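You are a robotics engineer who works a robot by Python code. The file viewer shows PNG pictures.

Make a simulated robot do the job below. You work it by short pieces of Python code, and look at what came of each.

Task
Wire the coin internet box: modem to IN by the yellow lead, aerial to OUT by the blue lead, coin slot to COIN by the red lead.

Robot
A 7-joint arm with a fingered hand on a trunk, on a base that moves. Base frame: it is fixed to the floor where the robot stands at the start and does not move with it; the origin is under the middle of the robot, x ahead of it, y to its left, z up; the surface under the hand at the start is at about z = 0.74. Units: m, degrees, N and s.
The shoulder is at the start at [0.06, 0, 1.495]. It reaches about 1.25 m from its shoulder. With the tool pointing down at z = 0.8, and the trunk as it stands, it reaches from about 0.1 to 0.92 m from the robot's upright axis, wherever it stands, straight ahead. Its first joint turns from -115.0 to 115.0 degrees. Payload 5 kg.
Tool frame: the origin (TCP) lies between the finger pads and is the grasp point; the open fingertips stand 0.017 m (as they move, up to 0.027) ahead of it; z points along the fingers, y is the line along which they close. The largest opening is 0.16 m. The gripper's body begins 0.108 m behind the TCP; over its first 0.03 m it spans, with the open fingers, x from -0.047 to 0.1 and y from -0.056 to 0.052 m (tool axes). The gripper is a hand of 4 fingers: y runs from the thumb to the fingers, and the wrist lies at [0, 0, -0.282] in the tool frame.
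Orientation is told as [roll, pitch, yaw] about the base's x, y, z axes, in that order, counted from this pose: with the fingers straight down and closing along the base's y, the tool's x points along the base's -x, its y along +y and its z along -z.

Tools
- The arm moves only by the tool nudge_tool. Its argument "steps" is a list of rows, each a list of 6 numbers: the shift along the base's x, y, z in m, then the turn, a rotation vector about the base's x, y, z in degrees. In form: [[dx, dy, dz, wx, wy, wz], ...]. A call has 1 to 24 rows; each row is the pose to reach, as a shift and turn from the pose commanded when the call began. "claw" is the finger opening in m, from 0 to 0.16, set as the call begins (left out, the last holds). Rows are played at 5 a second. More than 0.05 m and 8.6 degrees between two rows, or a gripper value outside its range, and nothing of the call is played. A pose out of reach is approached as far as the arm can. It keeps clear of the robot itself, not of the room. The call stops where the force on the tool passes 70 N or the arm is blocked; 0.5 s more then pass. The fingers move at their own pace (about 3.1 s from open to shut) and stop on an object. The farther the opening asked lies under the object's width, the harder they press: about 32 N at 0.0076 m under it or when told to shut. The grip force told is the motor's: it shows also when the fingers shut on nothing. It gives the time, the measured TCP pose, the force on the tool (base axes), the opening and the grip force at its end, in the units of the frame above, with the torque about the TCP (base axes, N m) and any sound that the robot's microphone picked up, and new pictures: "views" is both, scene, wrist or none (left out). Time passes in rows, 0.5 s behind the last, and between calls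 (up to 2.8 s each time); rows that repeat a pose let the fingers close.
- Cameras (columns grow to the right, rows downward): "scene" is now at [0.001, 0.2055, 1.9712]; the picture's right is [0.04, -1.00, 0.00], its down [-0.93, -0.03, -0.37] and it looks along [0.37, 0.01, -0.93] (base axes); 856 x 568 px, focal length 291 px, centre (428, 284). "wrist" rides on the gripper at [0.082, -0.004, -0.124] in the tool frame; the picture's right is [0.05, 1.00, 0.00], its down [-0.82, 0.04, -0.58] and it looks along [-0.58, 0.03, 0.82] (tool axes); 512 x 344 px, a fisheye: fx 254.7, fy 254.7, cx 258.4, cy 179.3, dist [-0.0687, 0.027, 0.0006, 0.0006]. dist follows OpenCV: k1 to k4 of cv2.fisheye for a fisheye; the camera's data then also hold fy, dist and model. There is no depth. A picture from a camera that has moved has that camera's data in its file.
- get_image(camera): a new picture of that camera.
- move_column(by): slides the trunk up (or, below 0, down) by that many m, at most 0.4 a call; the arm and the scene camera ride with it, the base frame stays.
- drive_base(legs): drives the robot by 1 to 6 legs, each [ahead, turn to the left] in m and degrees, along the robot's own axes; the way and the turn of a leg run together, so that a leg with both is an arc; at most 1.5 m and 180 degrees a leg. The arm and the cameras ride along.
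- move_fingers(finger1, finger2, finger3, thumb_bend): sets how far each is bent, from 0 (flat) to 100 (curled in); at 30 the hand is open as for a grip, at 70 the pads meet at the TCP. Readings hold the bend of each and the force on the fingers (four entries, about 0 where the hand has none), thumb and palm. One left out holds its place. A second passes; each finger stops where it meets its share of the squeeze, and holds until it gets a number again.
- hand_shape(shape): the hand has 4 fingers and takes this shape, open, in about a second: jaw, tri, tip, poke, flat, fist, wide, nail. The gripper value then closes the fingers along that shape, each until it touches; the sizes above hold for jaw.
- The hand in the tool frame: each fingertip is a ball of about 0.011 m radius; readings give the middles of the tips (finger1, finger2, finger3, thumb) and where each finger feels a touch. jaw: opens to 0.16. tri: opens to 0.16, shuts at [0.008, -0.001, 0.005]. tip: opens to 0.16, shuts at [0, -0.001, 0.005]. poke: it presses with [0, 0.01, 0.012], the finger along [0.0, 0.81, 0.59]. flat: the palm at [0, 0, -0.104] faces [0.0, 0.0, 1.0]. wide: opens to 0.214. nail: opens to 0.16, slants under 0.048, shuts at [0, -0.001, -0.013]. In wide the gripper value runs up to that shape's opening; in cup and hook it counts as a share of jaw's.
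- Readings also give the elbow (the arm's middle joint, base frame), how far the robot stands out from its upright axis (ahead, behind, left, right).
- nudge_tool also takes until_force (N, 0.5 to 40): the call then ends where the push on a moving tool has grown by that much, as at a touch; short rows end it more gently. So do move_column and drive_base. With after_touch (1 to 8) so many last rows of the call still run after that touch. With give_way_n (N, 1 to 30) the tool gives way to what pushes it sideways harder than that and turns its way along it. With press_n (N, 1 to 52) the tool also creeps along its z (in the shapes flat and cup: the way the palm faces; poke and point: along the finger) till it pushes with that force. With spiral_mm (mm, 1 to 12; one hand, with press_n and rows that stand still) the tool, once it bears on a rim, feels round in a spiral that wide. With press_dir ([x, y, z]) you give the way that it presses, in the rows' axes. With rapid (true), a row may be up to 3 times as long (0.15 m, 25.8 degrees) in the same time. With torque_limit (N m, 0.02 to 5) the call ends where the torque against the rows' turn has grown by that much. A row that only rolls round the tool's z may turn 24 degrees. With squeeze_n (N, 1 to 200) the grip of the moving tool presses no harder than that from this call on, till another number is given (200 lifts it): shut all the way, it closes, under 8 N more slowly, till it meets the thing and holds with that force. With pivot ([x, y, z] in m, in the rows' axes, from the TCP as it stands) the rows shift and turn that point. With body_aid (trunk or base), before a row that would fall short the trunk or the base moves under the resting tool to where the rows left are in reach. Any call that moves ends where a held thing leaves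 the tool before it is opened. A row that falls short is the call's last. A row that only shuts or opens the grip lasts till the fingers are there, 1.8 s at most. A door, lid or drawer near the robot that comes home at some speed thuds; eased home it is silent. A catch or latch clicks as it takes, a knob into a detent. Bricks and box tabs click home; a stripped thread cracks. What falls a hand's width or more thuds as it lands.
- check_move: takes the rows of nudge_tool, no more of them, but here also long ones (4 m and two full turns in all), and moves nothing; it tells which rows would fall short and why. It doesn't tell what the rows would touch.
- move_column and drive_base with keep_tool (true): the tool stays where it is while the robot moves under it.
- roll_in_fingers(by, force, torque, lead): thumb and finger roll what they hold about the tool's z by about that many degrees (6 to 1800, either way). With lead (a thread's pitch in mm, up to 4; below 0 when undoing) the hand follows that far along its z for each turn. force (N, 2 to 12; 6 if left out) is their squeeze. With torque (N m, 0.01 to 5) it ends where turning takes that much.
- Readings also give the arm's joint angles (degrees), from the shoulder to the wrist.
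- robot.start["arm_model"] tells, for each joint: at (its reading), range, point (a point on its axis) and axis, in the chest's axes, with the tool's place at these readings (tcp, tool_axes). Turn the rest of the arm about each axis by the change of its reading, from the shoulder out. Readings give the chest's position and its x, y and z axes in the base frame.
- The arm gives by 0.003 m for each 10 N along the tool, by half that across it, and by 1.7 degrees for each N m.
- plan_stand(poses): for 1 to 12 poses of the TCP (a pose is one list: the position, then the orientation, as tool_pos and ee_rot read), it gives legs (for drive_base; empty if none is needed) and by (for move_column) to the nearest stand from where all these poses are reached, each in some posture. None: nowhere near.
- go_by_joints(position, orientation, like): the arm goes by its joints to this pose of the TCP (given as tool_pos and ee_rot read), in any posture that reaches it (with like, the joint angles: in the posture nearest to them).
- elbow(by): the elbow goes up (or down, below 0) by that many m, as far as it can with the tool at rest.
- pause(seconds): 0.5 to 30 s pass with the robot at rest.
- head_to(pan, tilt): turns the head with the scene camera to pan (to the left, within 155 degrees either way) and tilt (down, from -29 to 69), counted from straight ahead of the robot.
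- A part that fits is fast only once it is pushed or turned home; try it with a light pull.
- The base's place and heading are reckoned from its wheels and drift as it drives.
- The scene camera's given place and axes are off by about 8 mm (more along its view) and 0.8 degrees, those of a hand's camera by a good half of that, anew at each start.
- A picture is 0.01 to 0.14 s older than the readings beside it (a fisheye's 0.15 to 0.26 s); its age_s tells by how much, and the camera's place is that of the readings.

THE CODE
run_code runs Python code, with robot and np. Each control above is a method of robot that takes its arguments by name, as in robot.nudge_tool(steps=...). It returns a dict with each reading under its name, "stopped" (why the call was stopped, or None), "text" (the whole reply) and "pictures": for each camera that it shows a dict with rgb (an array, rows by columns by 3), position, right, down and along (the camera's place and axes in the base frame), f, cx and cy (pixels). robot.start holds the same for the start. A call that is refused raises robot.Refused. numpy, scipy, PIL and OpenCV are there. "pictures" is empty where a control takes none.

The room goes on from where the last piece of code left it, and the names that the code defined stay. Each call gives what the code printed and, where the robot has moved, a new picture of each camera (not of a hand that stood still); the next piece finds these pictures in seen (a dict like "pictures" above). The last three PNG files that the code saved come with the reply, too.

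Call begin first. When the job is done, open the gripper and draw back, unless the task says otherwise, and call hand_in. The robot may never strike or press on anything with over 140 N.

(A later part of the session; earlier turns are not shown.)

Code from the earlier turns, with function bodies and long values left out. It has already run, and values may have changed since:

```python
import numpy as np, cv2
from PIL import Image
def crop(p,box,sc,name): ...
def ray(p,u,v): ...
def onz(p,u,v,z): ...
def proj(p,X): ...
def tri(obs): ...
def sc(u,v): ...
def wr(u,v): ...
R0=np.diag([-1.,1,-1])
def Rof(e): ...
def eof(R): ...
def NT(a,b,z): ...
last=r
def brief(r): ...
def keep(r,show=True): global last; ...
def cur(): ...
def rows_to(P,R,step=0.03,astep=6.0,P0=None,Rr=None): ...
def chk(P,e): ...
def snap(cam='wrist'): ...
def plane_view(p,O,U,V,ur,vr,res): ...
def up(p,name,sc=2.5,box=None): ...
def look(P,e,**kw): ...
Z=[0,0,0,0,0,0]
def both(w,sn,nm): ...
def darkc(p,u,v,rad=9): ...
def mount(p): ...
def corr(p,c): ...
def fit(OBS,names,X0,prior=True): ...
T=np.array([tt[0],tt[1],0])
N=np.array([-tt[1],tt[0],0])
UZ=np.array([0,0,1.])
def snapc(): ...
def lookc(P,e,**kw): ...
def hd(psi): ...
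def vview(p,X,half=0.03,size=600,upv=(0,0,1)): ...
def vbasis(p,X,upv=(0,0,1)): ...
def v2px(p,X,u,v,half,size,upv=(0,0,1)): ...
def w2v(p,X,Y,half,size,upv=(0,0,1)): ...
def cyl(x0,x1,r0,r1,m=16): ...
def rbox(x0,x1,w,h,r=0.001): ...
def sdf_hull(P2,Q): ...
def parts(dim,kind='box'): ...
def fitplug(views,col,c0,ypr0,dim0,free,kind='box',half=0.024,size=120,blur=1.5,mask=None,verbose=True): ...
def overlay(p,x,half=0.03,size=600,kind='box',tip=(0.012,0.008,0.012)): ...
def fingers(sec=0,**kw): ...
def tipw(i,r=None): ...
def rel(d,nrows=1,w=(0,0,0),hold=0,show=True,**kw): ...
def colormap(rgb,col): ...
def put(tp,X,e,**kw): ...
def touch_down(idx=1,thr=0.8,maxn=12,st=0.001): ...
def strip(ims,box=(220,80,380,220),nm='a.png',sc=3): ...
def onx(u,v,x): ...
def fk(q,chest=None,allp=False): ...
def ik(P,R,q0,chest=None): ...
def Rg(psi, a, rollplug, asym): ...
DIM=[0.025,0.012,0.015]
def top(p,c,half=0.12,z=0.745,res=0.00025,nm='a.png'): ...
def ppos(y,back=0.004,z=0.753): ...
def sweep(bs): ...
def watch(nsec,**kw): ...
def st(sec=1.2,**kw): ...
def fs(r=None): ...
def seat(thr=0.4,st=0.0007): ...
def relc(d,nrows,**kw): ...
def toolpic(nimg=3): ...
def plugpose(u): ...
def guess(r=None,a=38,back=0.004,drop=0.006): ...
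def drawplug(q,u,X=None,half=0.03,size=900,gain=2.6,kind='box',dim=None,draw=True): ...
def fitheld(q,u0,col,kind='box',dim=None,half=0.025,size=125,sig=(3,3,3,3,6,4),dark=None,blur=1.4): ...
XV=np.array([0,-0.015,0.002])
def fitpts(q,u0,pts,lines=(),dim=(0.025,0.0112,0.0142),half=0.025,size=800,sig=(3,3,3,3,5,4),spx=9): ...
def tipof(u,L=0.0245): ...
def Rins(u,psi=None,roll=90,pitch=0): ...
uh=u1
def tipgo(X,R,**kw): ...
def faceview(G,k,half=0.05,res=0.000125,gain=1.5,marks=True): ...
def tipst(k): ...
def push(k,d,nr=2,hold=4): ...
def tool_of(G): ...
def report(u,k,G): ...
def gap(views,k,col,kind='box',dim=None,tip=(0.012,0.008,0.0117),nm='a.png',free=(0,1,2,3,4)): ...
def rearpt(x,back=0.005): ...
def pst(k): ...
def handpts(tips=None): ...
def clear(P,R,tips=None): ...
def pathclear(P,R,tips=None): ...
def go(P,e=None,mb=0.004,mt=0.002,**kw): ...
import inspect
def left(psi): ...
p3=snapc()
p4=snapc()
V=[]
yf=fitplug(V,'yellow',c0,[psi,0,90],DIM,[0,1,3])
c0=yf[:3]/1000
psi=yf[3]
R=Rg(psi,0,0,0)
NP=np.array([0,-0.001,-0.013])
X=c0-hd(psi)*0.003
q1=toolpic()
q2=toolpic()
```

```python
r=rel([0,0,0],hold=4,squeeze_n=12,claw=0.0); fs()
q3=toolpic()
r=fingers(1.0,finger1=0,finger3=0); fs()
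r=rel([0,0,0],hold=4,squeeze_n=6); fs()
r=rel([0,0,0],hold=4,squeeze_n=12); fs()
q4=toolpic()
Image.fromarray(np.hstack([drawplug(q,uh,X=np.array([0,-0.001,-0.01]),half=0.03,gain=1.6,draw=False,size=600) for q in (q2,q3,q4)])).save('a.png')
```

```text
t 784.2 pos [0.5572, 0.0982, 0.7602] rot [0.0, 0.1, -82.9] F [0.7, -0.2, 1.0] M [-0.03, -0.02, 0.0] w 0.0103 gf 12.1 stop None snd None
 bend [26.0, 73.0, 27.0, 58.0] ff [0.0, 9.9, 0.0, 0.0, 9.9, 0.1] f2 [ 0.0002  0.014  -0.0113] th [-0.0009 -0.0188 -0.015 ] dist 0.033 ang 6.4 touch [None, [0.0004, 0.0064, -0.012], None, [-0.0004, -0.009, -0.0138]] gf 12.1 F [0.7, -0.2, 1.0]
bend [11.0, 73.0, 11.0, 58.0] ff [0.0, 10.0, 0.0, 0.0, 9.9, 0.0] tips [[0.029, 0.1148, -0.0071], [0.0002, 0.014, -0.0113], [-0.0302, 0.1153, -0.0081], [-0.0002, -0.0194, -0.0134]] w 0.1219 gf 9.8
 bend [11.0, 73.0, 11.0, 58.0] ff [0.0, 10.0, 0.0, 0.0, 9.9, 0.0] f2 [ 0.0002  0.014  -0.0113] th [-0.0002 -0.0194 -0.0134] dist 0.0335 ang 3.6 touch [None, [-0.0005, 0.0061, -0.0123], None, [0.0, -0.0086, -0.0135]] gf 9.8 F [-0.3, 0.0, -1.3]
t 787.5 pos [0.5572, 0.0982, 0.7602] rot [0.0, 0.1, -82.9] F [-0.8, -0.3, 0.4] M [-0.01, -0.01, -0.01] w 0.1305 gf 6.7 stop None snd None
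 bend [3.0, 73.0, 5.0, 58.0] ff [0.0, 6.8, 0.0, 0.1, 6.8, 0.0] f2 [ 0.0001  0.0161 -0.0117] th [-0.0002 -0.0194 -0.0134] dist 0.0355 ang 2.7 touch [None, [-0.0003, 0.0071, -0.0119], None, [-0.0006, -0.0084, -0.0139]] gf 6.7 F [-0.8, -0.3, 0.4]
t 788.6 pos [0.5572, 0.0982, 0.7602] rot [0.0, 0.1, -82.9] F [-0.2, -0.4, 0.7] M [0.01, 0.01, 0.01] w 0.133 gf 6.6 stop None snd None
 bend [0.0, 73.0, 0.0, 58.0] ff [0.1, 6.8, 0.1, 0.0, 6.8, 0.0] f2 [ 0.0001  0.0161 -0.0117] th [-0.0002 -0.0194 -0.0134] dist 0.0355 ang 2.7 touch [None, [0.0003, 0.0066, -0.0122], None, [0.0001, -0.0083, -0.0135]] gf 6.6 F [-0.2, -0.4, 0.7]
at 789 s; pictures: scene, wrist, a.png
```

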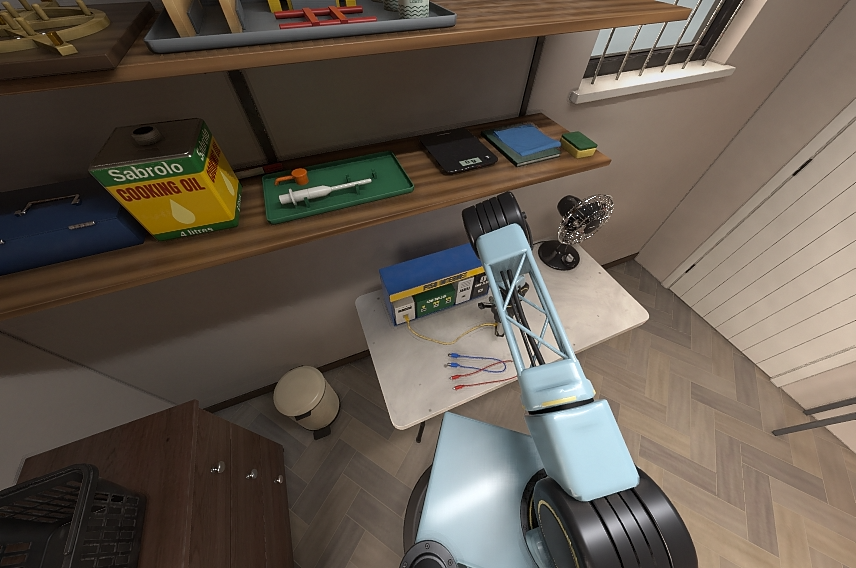

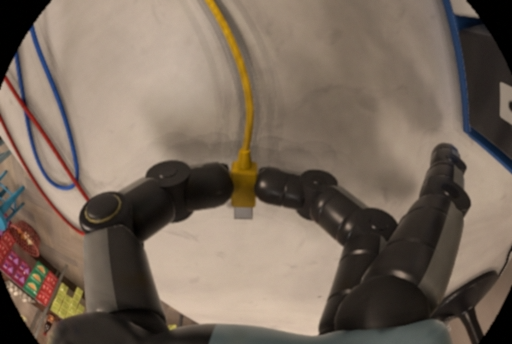

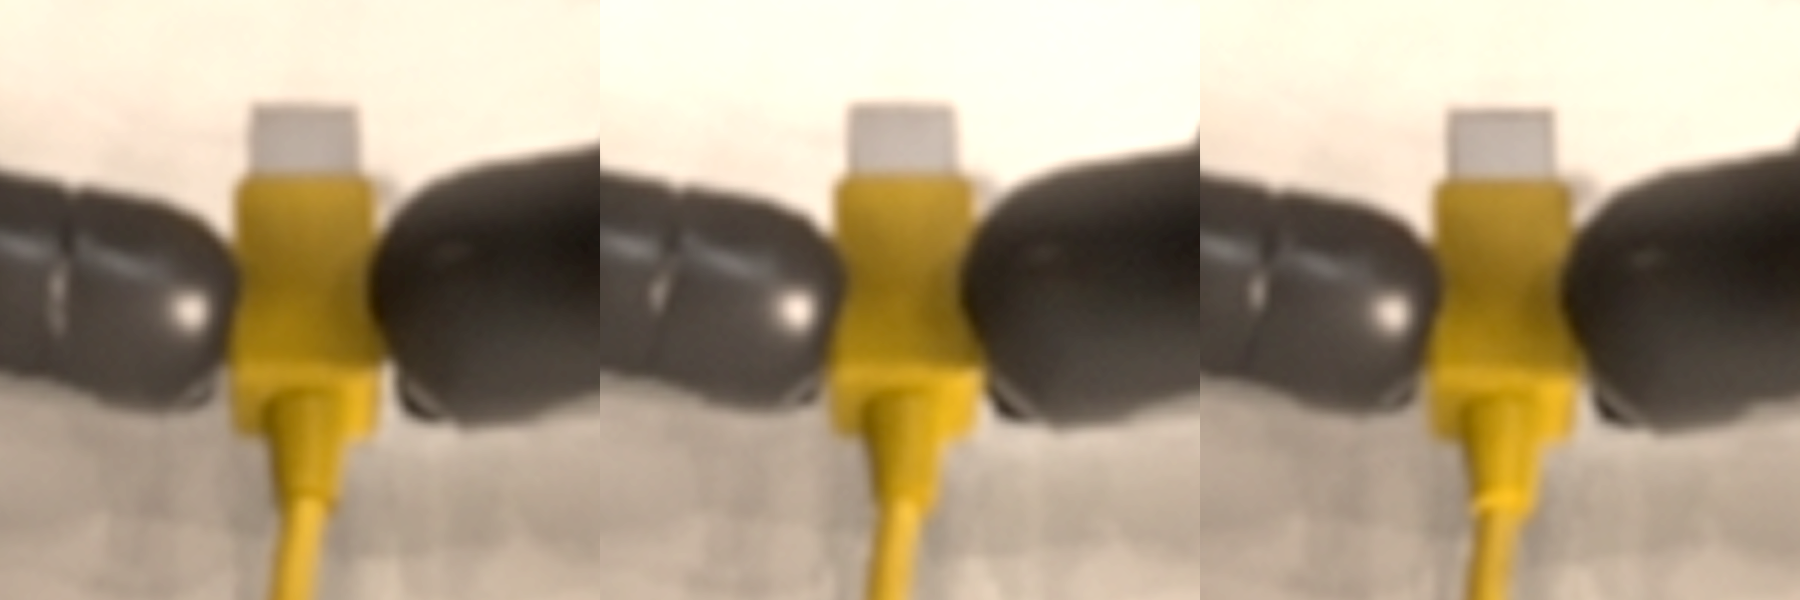

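```python
S=snap('scene')
v=plane_view(S,NT(0.55,0.1,0.7395),T,N,(-0.45,0.45),(-0.4,0.35),0.0007)
v=np.clip(v*1.2,0,255).astype(np.uint8).copy()
print(v.shape)
for t in np.arange(-0.3,0.56,0.1):
    u=int((t-0.1+0.45)/0.0007); cv2.line(v,(u,0),(u,v.shape[0]),(0,255,0),1); cv2.putText(v,'%.1f'%t,(u+2,12),0,0.45,(0,255,0))
for n in np.arange(0.2,0.9,0.1):
    w=int((0.9-n)/0.0007); cv2.line(v,(0,w),(v.shape[1],w),(0,255,0),1); cv2.putText(v,'%.1f'%n,(2,w-2),0,0.45,(0,255,0))
Image.fromarray(v).save('a.png')
```

```text
(1072, 1286, 3)
at 789 s; pictures: a.png
```

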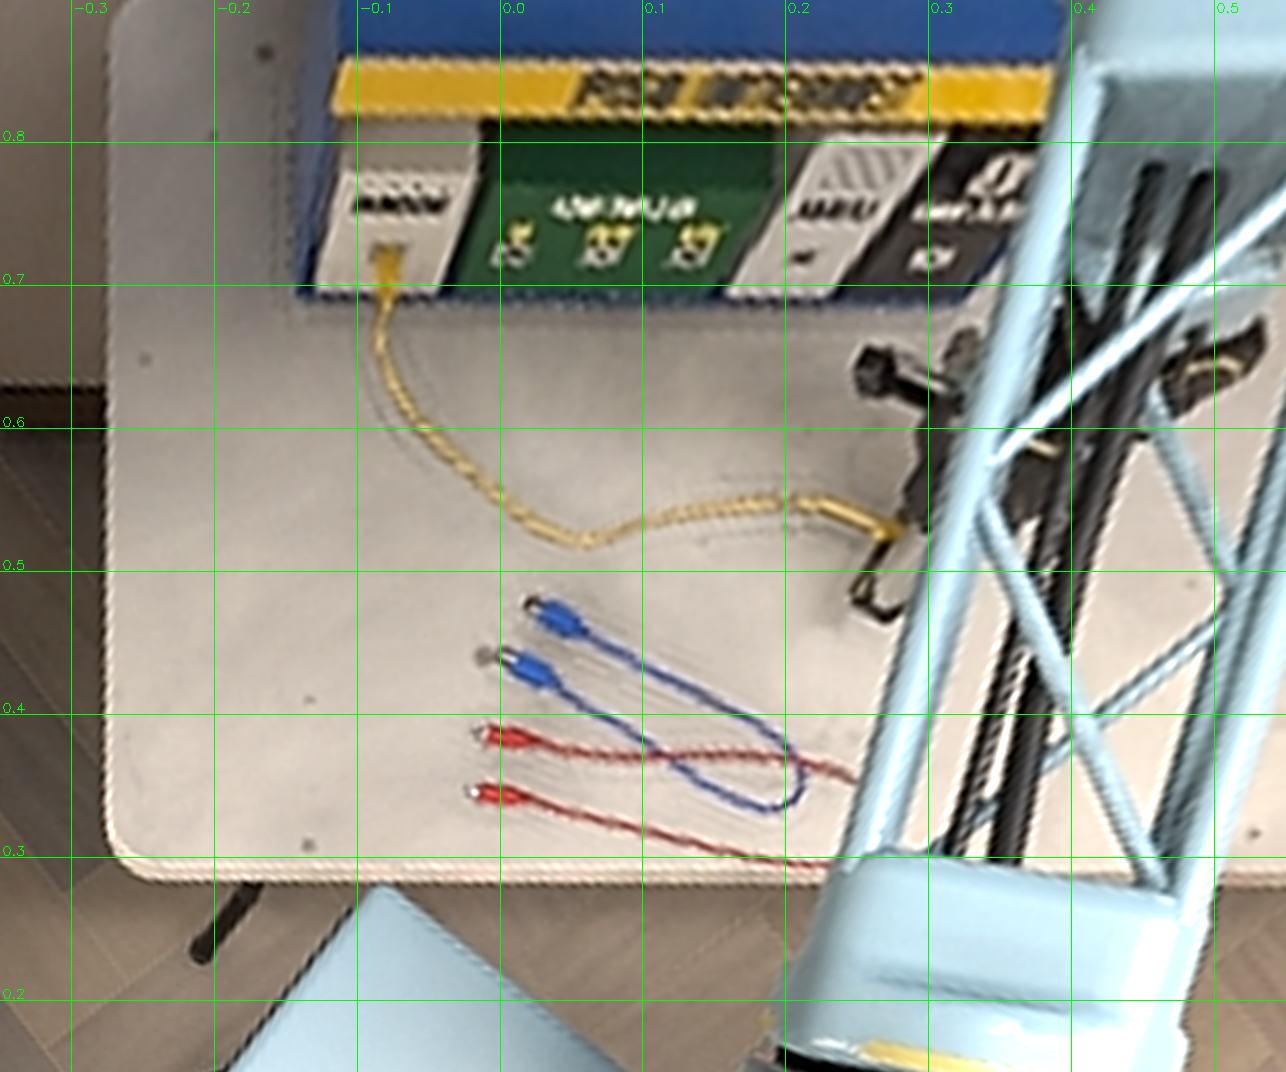

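```python
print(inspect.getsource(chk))
def pin(r=None):
    r=r or last; f=np.array(r['fingertips']); return f[3]+(f[1]-f[3])*0.53
PN=np.array([0,-0.001,-0.0127])
def hold_ok(r=None):
    r=r or last; return min(r['finger forces'][1],r['finger forces'][4])>0.8
def carry(tp,X,R,**kw):
    kw.setdefault('step',0.02); kw.setdefault('astep',5)
    for i in range(4):
        r=put(tp,X,R,**kw)
        if not(r['stopped'] and 'held thing' in r['stopped'] and hold_ok(r)): break
    if not hold_ok(r): fs(); raise RuntimeError('grip lost')
    if r['stopped']: raise RuntimeError(r['stopped'])
    return r
for X,R in ((NT(0.47,-0.225,0.755),Rg(3,52,0,0)),(NT(0.47,-0.225,0.755),Rg(3,10,0,0))):
    P=X-R@PN; rows=rows_to(P,R,0.15,30)
    print(robot.check_move(steps=[[float(x) for x in q] for q in rows])['text'][:400])
carry(PN,NT(0.50,0.20,0.84),Rg(-80,0,0,0))
carry(PN,NT(0.50,0.08,0.93),Rg(-60,5,0,0)); fs()
```

```text
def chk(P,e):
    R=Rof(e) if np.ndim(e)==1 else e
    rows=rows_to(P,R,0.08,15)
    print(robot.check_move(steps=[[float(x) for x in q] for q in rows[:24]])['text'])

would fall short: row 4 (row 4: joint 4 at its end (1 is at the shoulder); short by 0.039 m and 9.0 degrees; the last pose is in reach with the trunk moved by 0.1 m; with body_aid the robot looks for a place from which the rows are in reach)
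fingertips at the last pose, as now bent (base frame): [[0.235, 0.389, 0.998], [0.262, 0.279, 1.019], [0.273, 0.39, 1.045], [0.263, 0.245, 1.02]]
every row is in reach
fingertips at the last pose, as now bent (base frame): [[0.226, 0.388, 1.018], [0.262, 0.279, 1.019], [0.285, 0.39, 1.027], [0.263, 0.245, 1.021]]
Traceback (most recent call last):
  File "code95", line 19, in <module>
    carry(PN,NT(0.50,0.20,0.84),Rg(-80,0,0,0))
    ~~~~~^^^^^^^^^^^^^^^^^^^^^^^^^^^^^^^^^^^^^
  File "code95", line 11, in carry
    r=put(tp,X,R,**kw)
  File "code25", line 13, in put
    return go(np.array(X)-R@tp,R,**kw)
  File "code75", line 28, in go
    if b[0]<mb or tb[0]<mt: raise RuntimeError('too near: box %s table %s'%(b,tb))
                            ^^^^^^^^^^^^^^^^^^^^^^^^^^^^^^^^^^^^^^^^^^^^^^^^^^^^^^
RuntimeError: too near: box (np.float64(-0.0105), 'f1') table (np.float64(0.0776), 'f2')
at 789 s; pictures: scene, wrist
```

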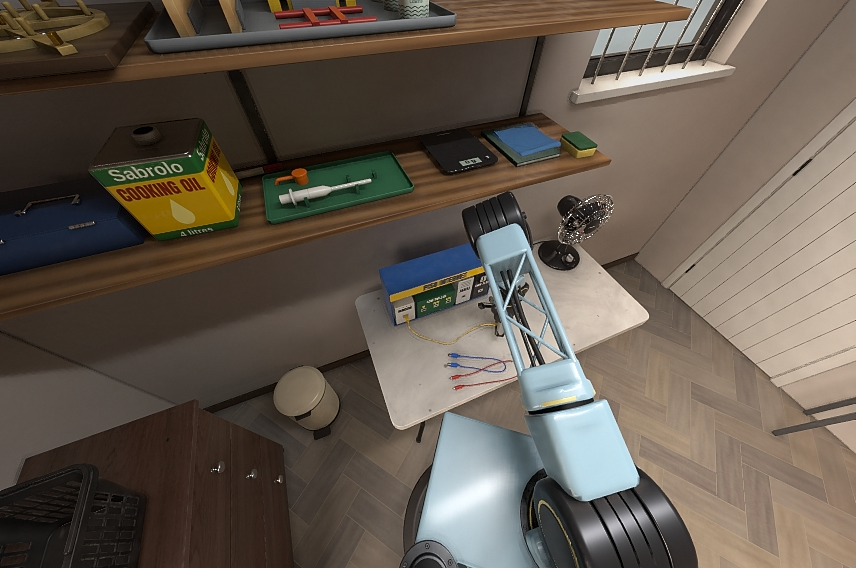

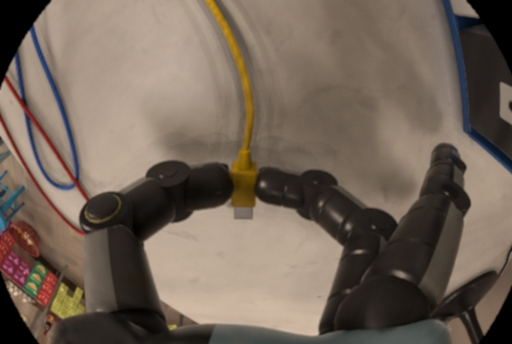

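```python
print(N,T,UZ,Z)
print(NT(0.47,-0.225,0.755), cur()[0])
```

```text
[0.7918 0.6108 0.    ] [ 0.6108 -0.7918  0.    ] [0. 0. 1.] [0, 0, 0, 0, 0, 0]
[0.2635 0.2635 1.0185] [0.5572 0.0982 0.7602]
at 789 s; pictures: none, as the robot has not moved
```

```python
import dis,types,builtins
def NT(a,b,z): return a*N+b*T+np.array([0,0,z])
def gl(code):
    s={i.argval for i in dis.get_instructions(code) if i.opname in('LOAD_GLOBAL',)}
    for k in code.co_consts:
        if isinstance(k,types.CodeType): s|=gl(k)
    return s
use={}
for nm,f in list(globals().items()):
    if isinstance(f,types.FunctionType) and f.__code__.co_filename.startswith('code'):
        for g in gl(f.__code__):
            if not hasattr(builtins,g) and not callable(globals().get(g)) and not isinstance(globals().get(g),types.ModuleType): use.setdefault(g,[]).append(nm)
print(use)
n=N.copy(); t=T.copy()
print(NT(0.47,-0.225,0.755),R0,XV,DIM)
for X,R in ((NT(0.47,-0.225,0.755),Rg(3,52,0,0)),(NT(0.47,-0.225,0.755),Rg(3,10,0,0))):
    P=X-R@PN; rows=rows_to(P,R,0.15,30)
    print(robot.check_move(steps=[[float(x) for x in q] for q in rows])['text'][:400])
```

```text
{'S0': ['sc'], 'W0': ['wr'], 'R0': ['Rof', 'eof', 'Rg', 'plugpose'], 'T': ['NT', 'top', 'faceview', 'tipst', 'report', 'gap', 'pst', 'clear'], 'N': ['NT', 'top', 'tipst', 'report', 'gap', 'pst', 'clear'], 'last': ['cur', 'snap', 'both', 'tipw', 'fk', 'fs', 'seat', 'guess', 'tipst', 'pst', 'handpts', 'pin', 'hold_ok'], 'robot': ['chk', 'snap', 'look', 'fingers', 'rel', 'sweep', 'watch', 'st', '_go'], 'pics': ['snap'], 't': ['fit'], 'n': ['fit'], 'CC': ['snapc', 'lookc'], 'TC': ['onx', 'toolpic'], 'AA': ['fk'], 'am': ['fk'], 'AP': ['fk'], 'Q0': ['fk'], 'QR': ['ik'], 'DIM': ['drawplug', 'fitheld', 'gap'], 'XV': ['fitpts'], 'PSI': ['Rins',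 'report', 'gap'], 'uh': ['tipgo', 'tipst'], 'socks': ['faceview'], 'SK': ['faceview', 'tipst', 'report', 'gap', 'pst'], 'UZ': ['faceview'], 'CR': ['tool_of'], 'CP': ['tool_of'], 'TP': ['pst']}
[0.2347 0.4652 0.755 ] [[-1.  0.  0.]
 [ 0.  1.  0.]
 [ 0.  0. -1.]] [ 0.    -0.015  0.002] [0.025, 0.012, 0.015]
every row is in reach
fingertips at the last pose, as now bent (base frame): [[0.206, 0.591, 0.734], [0.234, 0.481, 0.756], [0.244, 0.592, 0.781], [0.234, 0.447, 0.757]]
every row is in reach
fingertips at the last pose, as now bent (base frame): [[0.197, 0.59, 0.754], [0.233, 0.481, 0.755], [0.257, 0.592, 0.764], [0.235, 0.447, 0.757]]
at 789 s; pictures: scene, wrist
```

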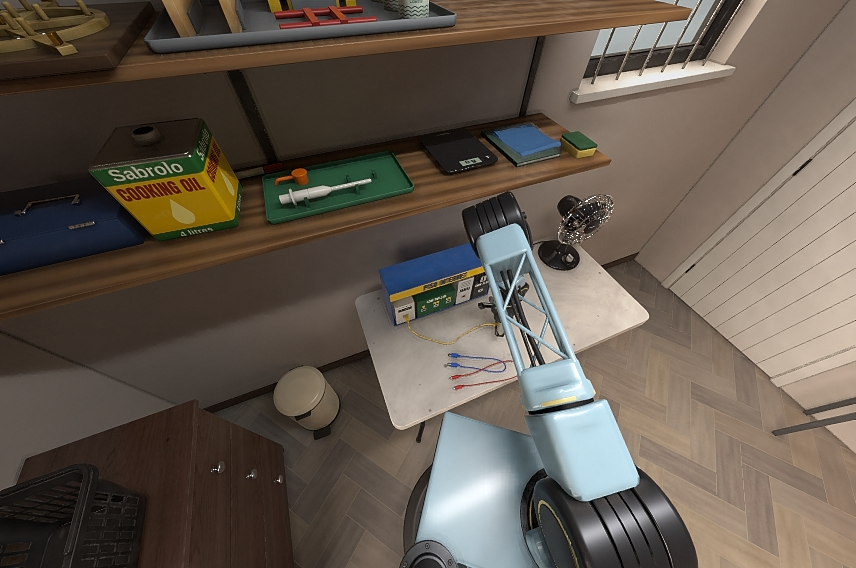

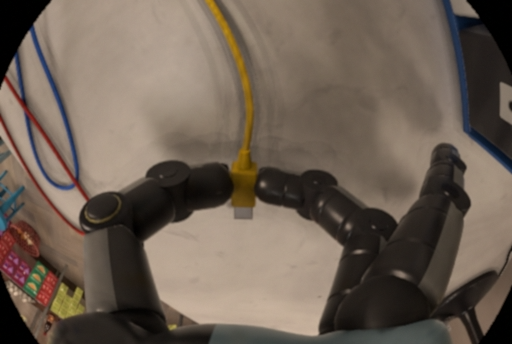

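```python
carry(PN,NT(0.50,0.20,0.84),Rg(-80,0,0,0))
carry(PN,NT(0.50,0.08,0.93),Rg(-60,8,0,0)); fs()
carry(PN,NT(0.50,-0.08,0.95),Rg(-25,15,0,0)); fs(); print(last['elbow'],np.array(last['elbow'])@N)
```

```text
t 790.1 pos [0.5181, 0.1475, 0.8277] rot [0.0, -0.2, -80.1] F [0.4, -1.0, -0.2] M [-0.04, 0.03, -0.01] w 0.1331 gf 6.8 stop None snd None
t 792.3 pos [0.4465, 0.2409, 0.9172] rot [-0.2, -8.0, -59.7] F [0.2, 0.5, -0.4] M [0.0, -0.02, 0.03] w 0.1331 gf 7.0 stop None snd None
 bend [0.0, 73.0, 0.0, 58.0] ff [0.1, 6.8, 0.1, 0.0, 6.7, 0.1] f2 [ 0.0001  0.0161 -0.0117] th [-0.0002 -0.0194 -0.0134] dist 0.0355 ang 2.7 touch [None, [0.0, 0.0069, -0.0124], None, [0.0, -0.0079, -0.0138]] gf 7.0 F [0.2, 0.5, -0.4]
t 794.8 pos [0.3507, 0.3678, 0.9386] rot [0.2, -15.0, -25.4] F [0.1, -0.2, 0.6] M [0.02, 0.05, 0.0] w 0.1331 gf 6.3 stop None snd None
 bend [0.0, 73.0, 0.0, 58.0] ff [0.1, 6.8, 0.0, 0.0, 6.7, 0.0] f2 [ 0.0001  0.0161 -0.0117] th [-0.0002 -0.0194 -0.0134] dist 0.0355 ang 2.7 touch [None, [0.0003, 0.0071, -0.0123], None, [0.0002, -0.0081, -0.0138]] gf 6.3 F [0.1, -0.2, 0.6]
[0.0749, 0.3995, 1.6257] 0.3033222324025432
at 795 s; pictures: scene, wrist
```

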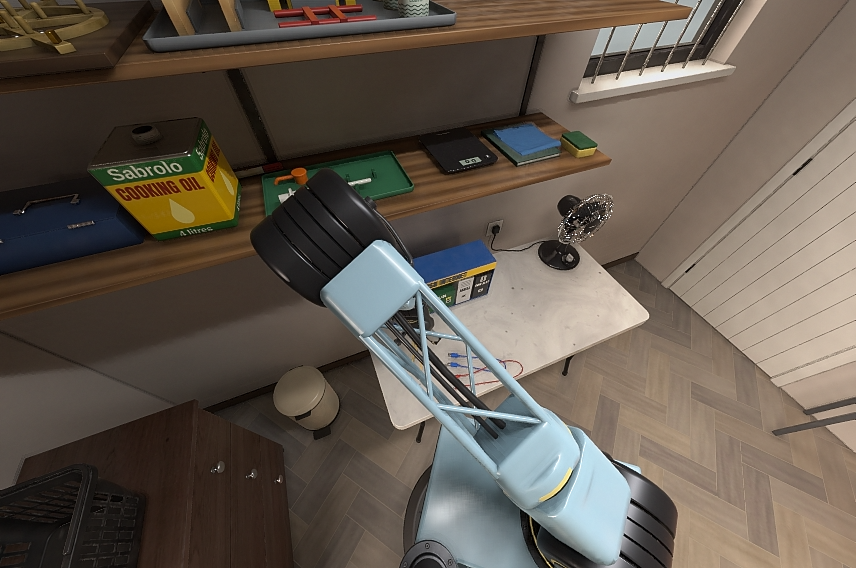

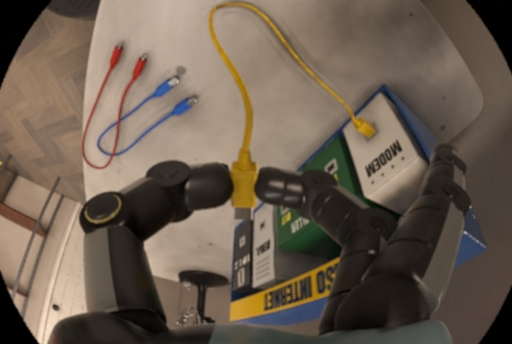

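```python
carry(PN,NT(0.47,-0.18,0.92),Rg(-5,15,0,0))
carry(PN,NT(0.47,-0.225,0.82),Rg(3,15,0,0)); fs()
keep(robot.pause(seconds=0.5),False)
pe=snapc()
def topgrid(p,n0,t0,half=0.15,res=0.0003,z=0.7395,nm='a.png',gain=1.4,st=0.05):
    v=np.clip(plane_view(p,NT(n0,t0,z),T,N,(-half,half),(-half,half),res)*gain,0,255).astype(np.uint8).copy()
    for a in np.arange(np.ceil((t0-half)/st),np.floor((t0+half)/st)+1)*st:
        u=int((a-t0+half)/res); cv2.line(v,(u,0),(u,v.shape[0]),(0,255,0),1); cv2.putText(v,'%.2f'%a,(u+2,12),0,0.45,(0,255,0))
    for a in np.arange(np.ceil((n0-half)/st),np.floor((n0+half)/st)+1)*st:
        w=int((n0+half-a)/res); cv2.line(v,(0,w),(v.shape[1],w),(0,255,0),1); cv2.putText(v,'%.2f'%a,(2,w-2),0,0.45,(0,255,0))
    Image.fromarray(v).save(nm)
topgrid(pe,0.47,-0.22)
```

```text
t 798.1 pos [0.2658, 0.4308, 0.9067] rot [0.1, -15.1, -4.7] F [0.3, 0.7, 0.4] M [0.01, 0.04, -0.02] w 0.1331 gf 6.9 stop None snd None
t 799.8 pos [0.2361, 0.4665, 0.8083] rot [-0.1, -14.9, 2.9] F [-0.3, 0.9, 0.6] M [0.02, -0.05, 0.0] w 0.1331 gf 6.4 stop None snd None
 bend [0.0, 73.0, 0.0, 58.0] ff [0.0, 6.7, 0.0, 0.1, 6.7, 0.0] f2 [ 0.0001  0.0161 -0.0117] th [-0.0002 -0.0194 -0.0134] dist 0.0355 ang 2.7 touch [None, [0.0003, 0.0069, -0.0123], None, [-0.0004, -0.0078, -0.0146]] gf 6.4 F [-0.3, 0.9, 0.6]
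at 800 s; pictures: scene, wrist, a.png
```

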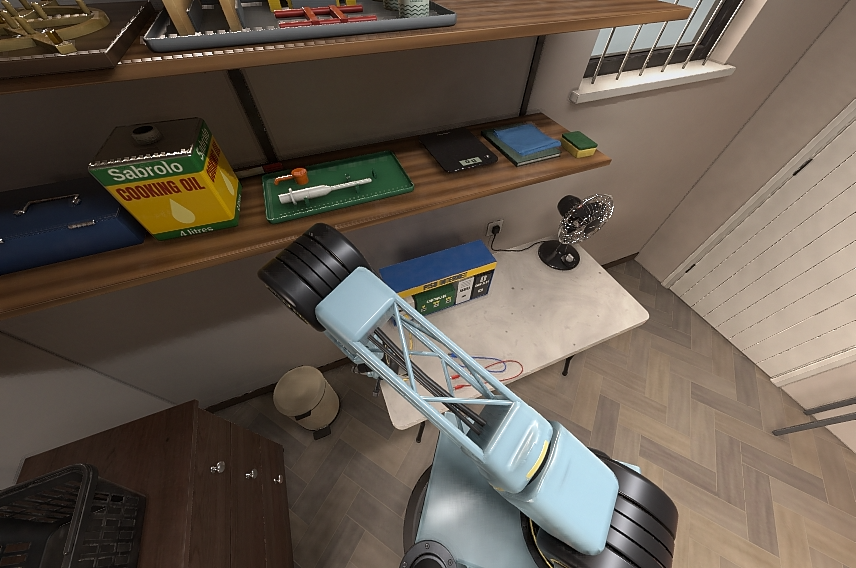

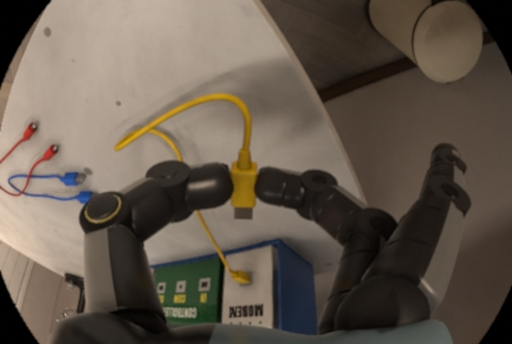

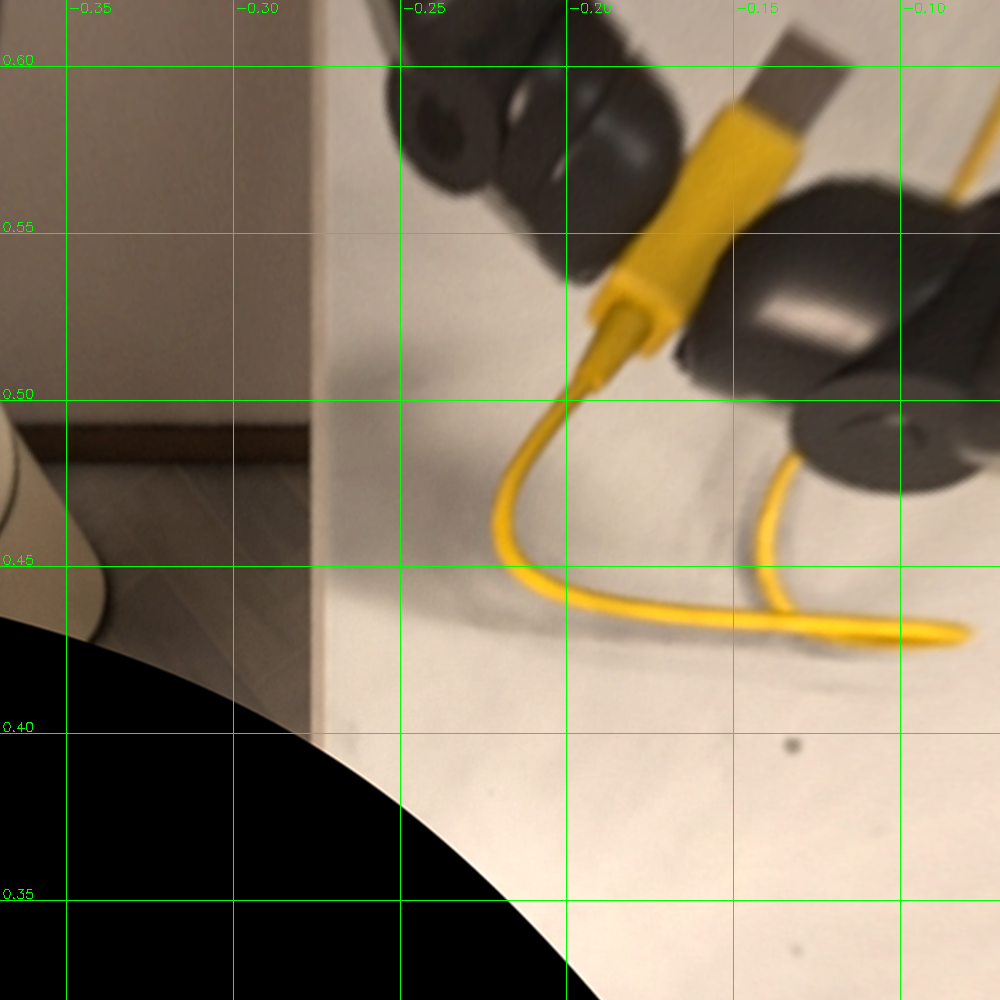

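```python
def clear(P,R,tips=None):
    S=handpts(tips); X=np.array([s[0] for s in S])@R.T+P; r=np.array([s[1] for s in S])
    L=np.stack([X@N,X@T,X[:,2]],1)
    def dist(lo,hi):
        q=np.maximum(np.array(lo)-L,L-np.array(hi)); return np.linalg.norm(np.maximum(q,0),axis=1)+np.minimum(q.max(1),0)-r
    db=dist([0.6665,-0.14,0.74],[0.85,0.317,0.925]); dt=dist([0.262,-0.280,0.68],[1.0,1.0,0.7395])
    return (round(float(db.min()),4),S[db.argmin()][2]),(round(float(dt.min()),4),S[dt.argmin()][2])
X0=NT(0.47,-0.236,0.765)
for a in (15,30,45,50):
    R=Rg(3,a,0,0); X=X0.copy(); X[2]=0.7525; print(a,clear(X-R@PN,R))
carry(PN,X0,Rg(3,12,0,0),step=0.012)
Q=[toolpic(2)]
for z in (0.758,0.756,0.7545,0.7533,0.7525):
    X=X0.copy(); X[2]=z
    put(PN,X,Rg(3,12,0,0),mt=-0.005,show=False); rel([0,0,0],hold=3,show=False); print(z,tipw(1)[2].round(4),tipw(3)[2].round(4)); fs()
Q.append(toolpic(2))
def showq(Q,nm='a.png',X=(0,-0.001,-0.008),half=0.03,gain=1.6):
    Image.fromarray(np.hstack([drawplug(q,uh,X=np.array(X),half=half,gain=gain,draw=False,size=min(700,1800//len(Q))) for q in Q])).save(nm)
showq(Q)
```

```text
15 ((0.1921, 'base3'), (0.0005, 'f2'))
30 ((0.2019, 'f3'), (0.0006, 'f2'))
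45 ((0.204, 'dip2'), (0.0006, 'th'))
50 ((0.204, 'dip2'), (0.0006, 'th'))
t 801.8 pos [0.2322, 0.4736, 0.7518] rot [-0.1, -12.1, 2.7] F [0.3, -0.1, -0.1] M [0.0, -0.03, 0.03] w 0.1331 gf 6.9 stop None snd None
0.758 0.7583 0.7601
 bend [0.0, 73.0, 0.0, 58.0] ff [0.1, 6.7, 0.1, 0.1, 6.7, 0.0] f2 [ 0.0001  0.0161 -0.0117] th [-0.0002 -0.0194 -0.0134] dist 0.0355 ang 2.7 touch [None, [-0.0001, 0.0068, -0.0119], None, [0.0002, -0.0082, -0.0143]] gf 7.1 F [1.1, -0.1, 1.1]
0.756 0.7552 0.757
 bend [0.0, 73.0, 0.0, 58.0] ff [0.1, 6.7, 0.1, 0.0, 6.7, 0.1] f2 [ 0.0001  0.0161 -0.0117] th [-0.0002 -0.0194 -0.0134] dist 0.0355 ang 2.7 touch [None, [-0.0001, 0.0069, -0.0125], None, [0.0002, -0.008, -0.0136]] gf 6.5 F [-0.3, 0.1, 0.4]
0.7545 0.7523 0.7541
 bend [0.0, 73.0, 0.0, 58.0] ff [0.0, 6.6, 0.0, 0.0, 6.8, 0.0] f2 [ 0.0001  0.0161 -0.0117] th [-0.0002 -0.0194 -0.0134] dist 0.0355 ang 2.7 touch [None, [0.0, 0.0076, -0.0117], None, [-0.0005, -0.0072, -0.0138]] gf 6.2 F [-0.3, 0.7, 0.3]
0.7533 0.7522 0.7537
 bend [0.0, 73.0, 0.0, 58.0] ff [0.0, 6.7, 0.0, 0.1, 6.8, 0.1] f2 [ 0.0001  0.0161 -0.0117] th [-0.0002 -0.0194 -0.0134] dist 0.0355 ang 2.7 touch [None, [-0.0001, 0.0069, -0.0116], None, [-0.0004, -0.0081, -0.014]] gf 6.8 F [-0.6, -0.4, -0.2]
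0.7525 0.7518 0.7536
 bend [0.0, 73.0, 0.0, 58.0] ff [0.1, 6.7, 0.0, 0.1, 6.8, 0.1] f2 [ 0.0001  0.0161 -0.0117] th [-0.0002 -0.0194 -0.0134] dist 0.0355 ang 2.7 touch [None, [0.0002, 0.0063, -0.0118], None, [0.0009, -0.0074, -0.0136]] gf 6.3 F [-0.6, 0.4, 0.9]
at 810 s; pictures: scene, wrist, a.png
```

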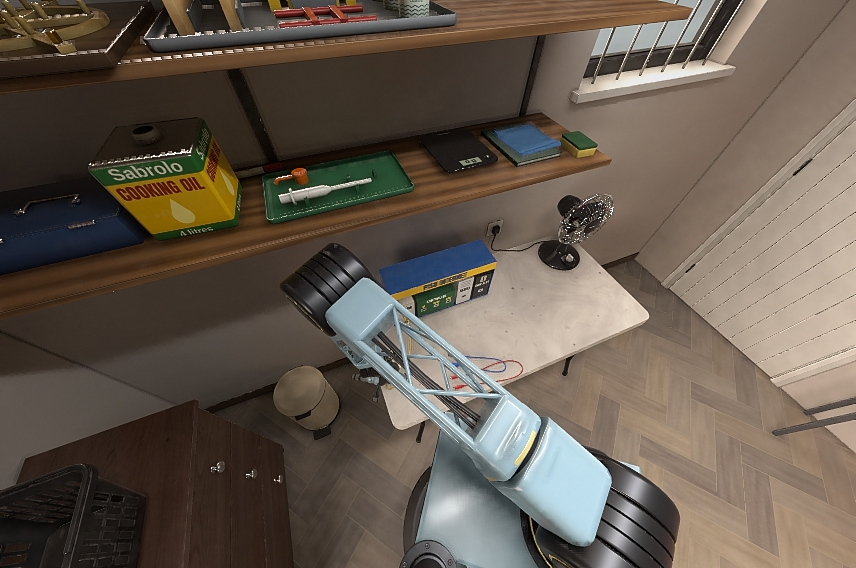

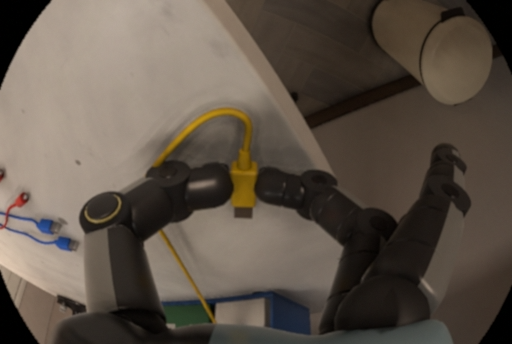

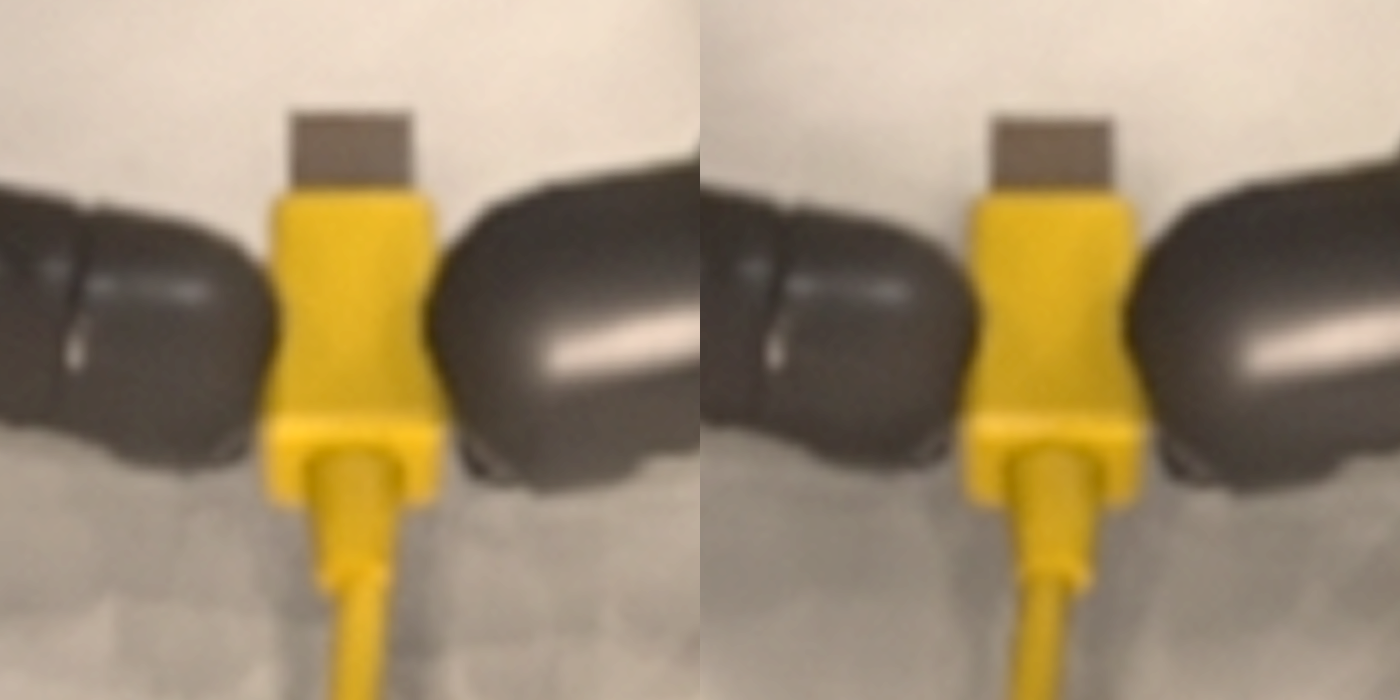

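```python
Q=[]
X=X0.copy(); X[2]=0.7524
for a in (20,28,36,43,50):
    r=put(PN,X,Rg(3,a,0,0),mt=-0.005,astep=2.0,show=False,until_force=6); 
    if r['stopped']: print(r['stopped'])
    rel([0,0,0],hold=2,show=False); print(a,tipw(1)[2].round(4),tipw(3)[2].round(4)); fs()
    Q.append(toolpic(2))
    if not hold_ok() or r['stopped']: break
showq(Q[::2] if len(Q)==5 else Q)
```

```text
20 0.7528 0.7544
 bend [0.0, 73.0, 0.0, 58.0] ff [0.1, 6.8, 0.1, 0.0, 7.3, 0.1] f2 [ 0.0001  0.0161 -0.0117] th [-0.0002 -0.0194 -0.0134] dist 0.0355 ang 2.7 touch [None, [0.0007, 0.0073, -0.0118], None, [-0.0001, -0.0081, -0.0137]] gf 7.0 F [-0.5, 0.2, 1.0]
28 0.7531 0.7548
 bend [0.0, 73.0, 0.0, 58.0] ff [0.0, 7.5, 0.0, 0.0, 9.1, 0.0] f2 [ 0.0001  0.0161 -0.0117] th [-0.0002 -0.0194 -0.0134] dist 0.0355 ang 2.7 touch [None, [-0.0008, 0.0062, -0.0113], None, [0.0006, -0.0091, -0.0124]] gf 8.9 F [-0.2, 0.0, 3.7]
36 0.7525 0.7556
 bend [0.0, 73.0, 0.0, 58.0] ff [0.0, 7.9, 0.0, 0.0, 12.2, 0.0] f2 [ 0.0001  0.0161 -0.0117] th [ 0.0003 -0.0181 -0.0157] dist 0.0344 ang 6.7 touch [None, [0.0006, 0.0068, -0.0128], None, [0.0018, -0.0095, -0.0109]] gf 10.5 F [0.3, -1.3, 7.3]
stopped in row 4: the force on the tool changed by as much as was asked; the commanded pose now lies on the row's line, as far along as the tool got
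43 0.7524 0.7543
 bend [0.0, 73.0, 0.0, 58.0] ff [0.0, 7.3, 0.0, 0.0, 10.1, 0.0] f2 [ 0.0001  0.0161 -0.0117] th [ 0.     -0.0178 -0.014 ] dist 0.034 ang 3.9 touch [None, [0.0007, 0.0078, -0.0114], None, [0.003, -0.0086, -0.0117]] gf 8.3 F [0.4, -0.6, 3.3]
at 822 s; pictures: scene, wrist, a.png
```

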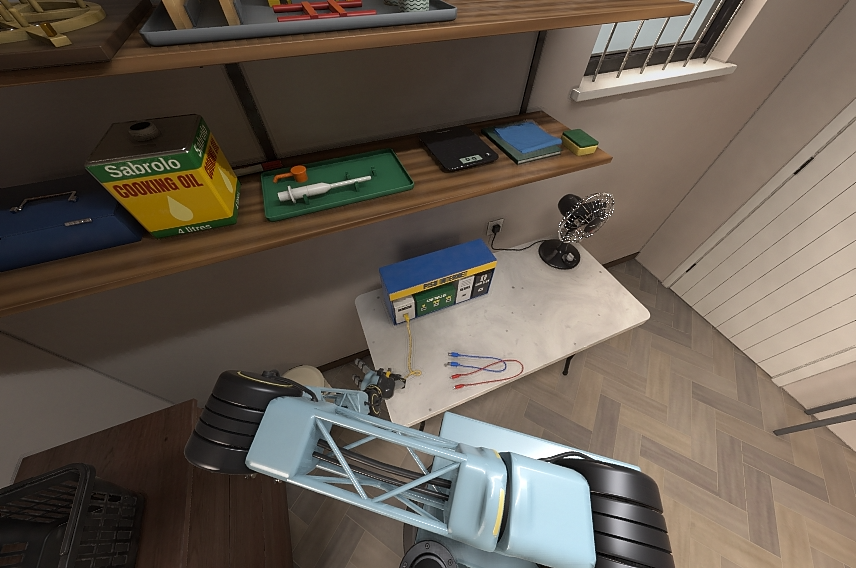

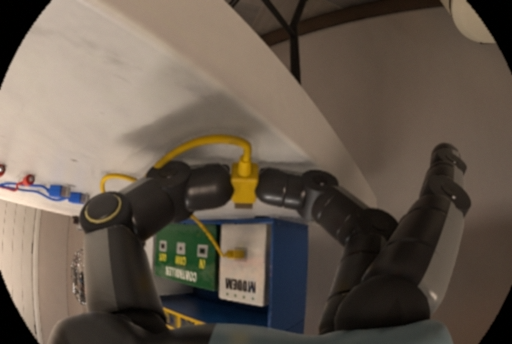

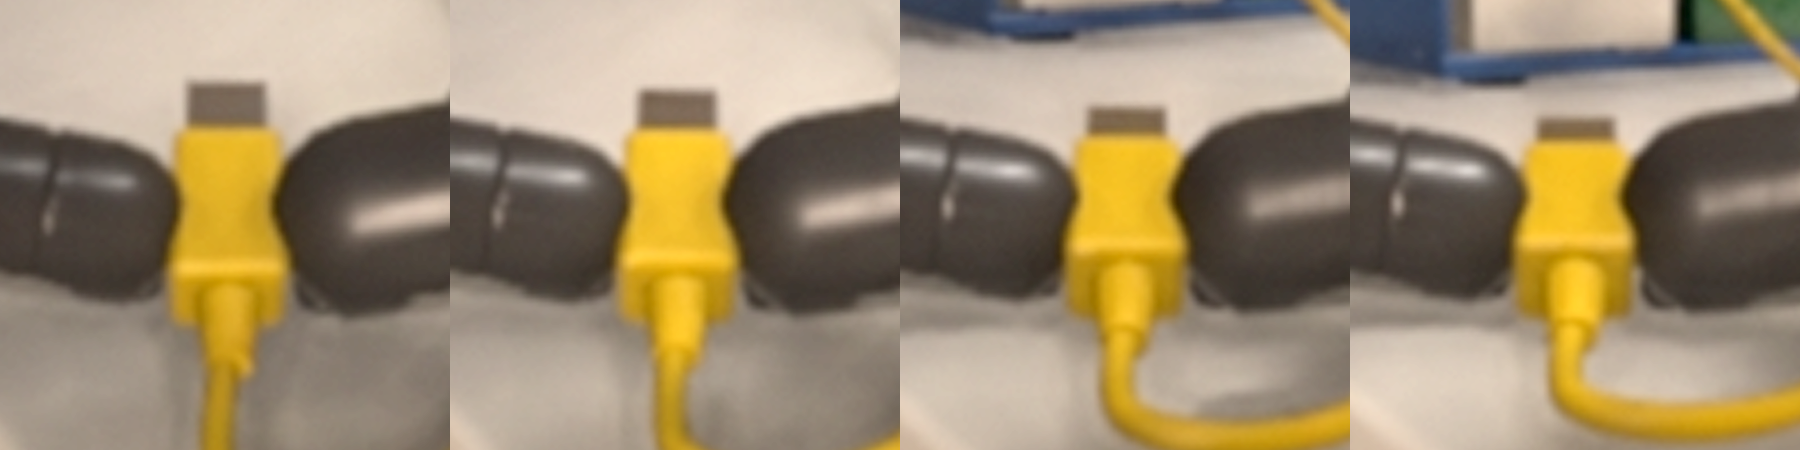

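```python
print(last['ee_rot'],last['joint angles'],last['elbow'])
Q=[]
X=X0.copy(); X[2]=0.7540
for a in (46,51,56):
    r=put(PN,X,Rg(3,a,0,0),mt=-0.005,astep=1.5,show=False,until_force=6); 
    if r['stopped']: print(r['stopped'])
    rel([0,0,0],hold=2,show=False); print(a,tipw(1)[2].round(4),tipw(3)[2].round(4),last['ee_rot'],last['moment']); fs()
    Q.append(toolpic(2))
    if not hold_ok() or r['stopped']: break
showq(Q)
```

```text
[-0.1, -39.7, 2.9] [-92.6, 80.4, -18.6, 109.3, 62.6, -24.1, -64.0] [-0.0869, 0.5015, 1.3992]
46 0.7534 0.7548 [0.3, -45.7, 2.6] [-0.01, 0.02, 0.01]
 bend [0.0, 73.0, 0.0, 58.0] ff [0.0, 6.7, 0.0, 0.0, 6.8, 0.1] f2 [ 0.0001  0.0161 -0.0117] th [ 0.0003 -0.0191 -0.0141] dist 0.0353 ang 3.9 touch [None, [0.0001, 0.0068, -0.0119], None, [0.0001, -0.0084, -0.0131]] gf 7.2 F [0.4, 1.2, 1.2]
stopped in row 3: the force on the tool changed by as much as was asked; the commanded pose now lies on the row's line, as far along as the tool got
51 0.7519 0.7535 [-0.3, -48.8, 3.4] [-0.02, 0.03, 0.0]
 bend [0.0, 73.0, 0.0, 58.0] ff [0.0, 6.8, 0.1, 0.0, 7.4, 0.0] f2 [ 0.0001  0.0161 -0.0117] th [ 0.     -0.0185 -0.0139] dist 0.0347 ang 3.6 touch [None, [-0.0003, 0.0071, -0.012], None, [0.0003, -0.0082, -0.0133]] gf 6.8 F [1.0, 0.1, 0.5]
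at 829 s; pictures: scene, wrist, a.png
```

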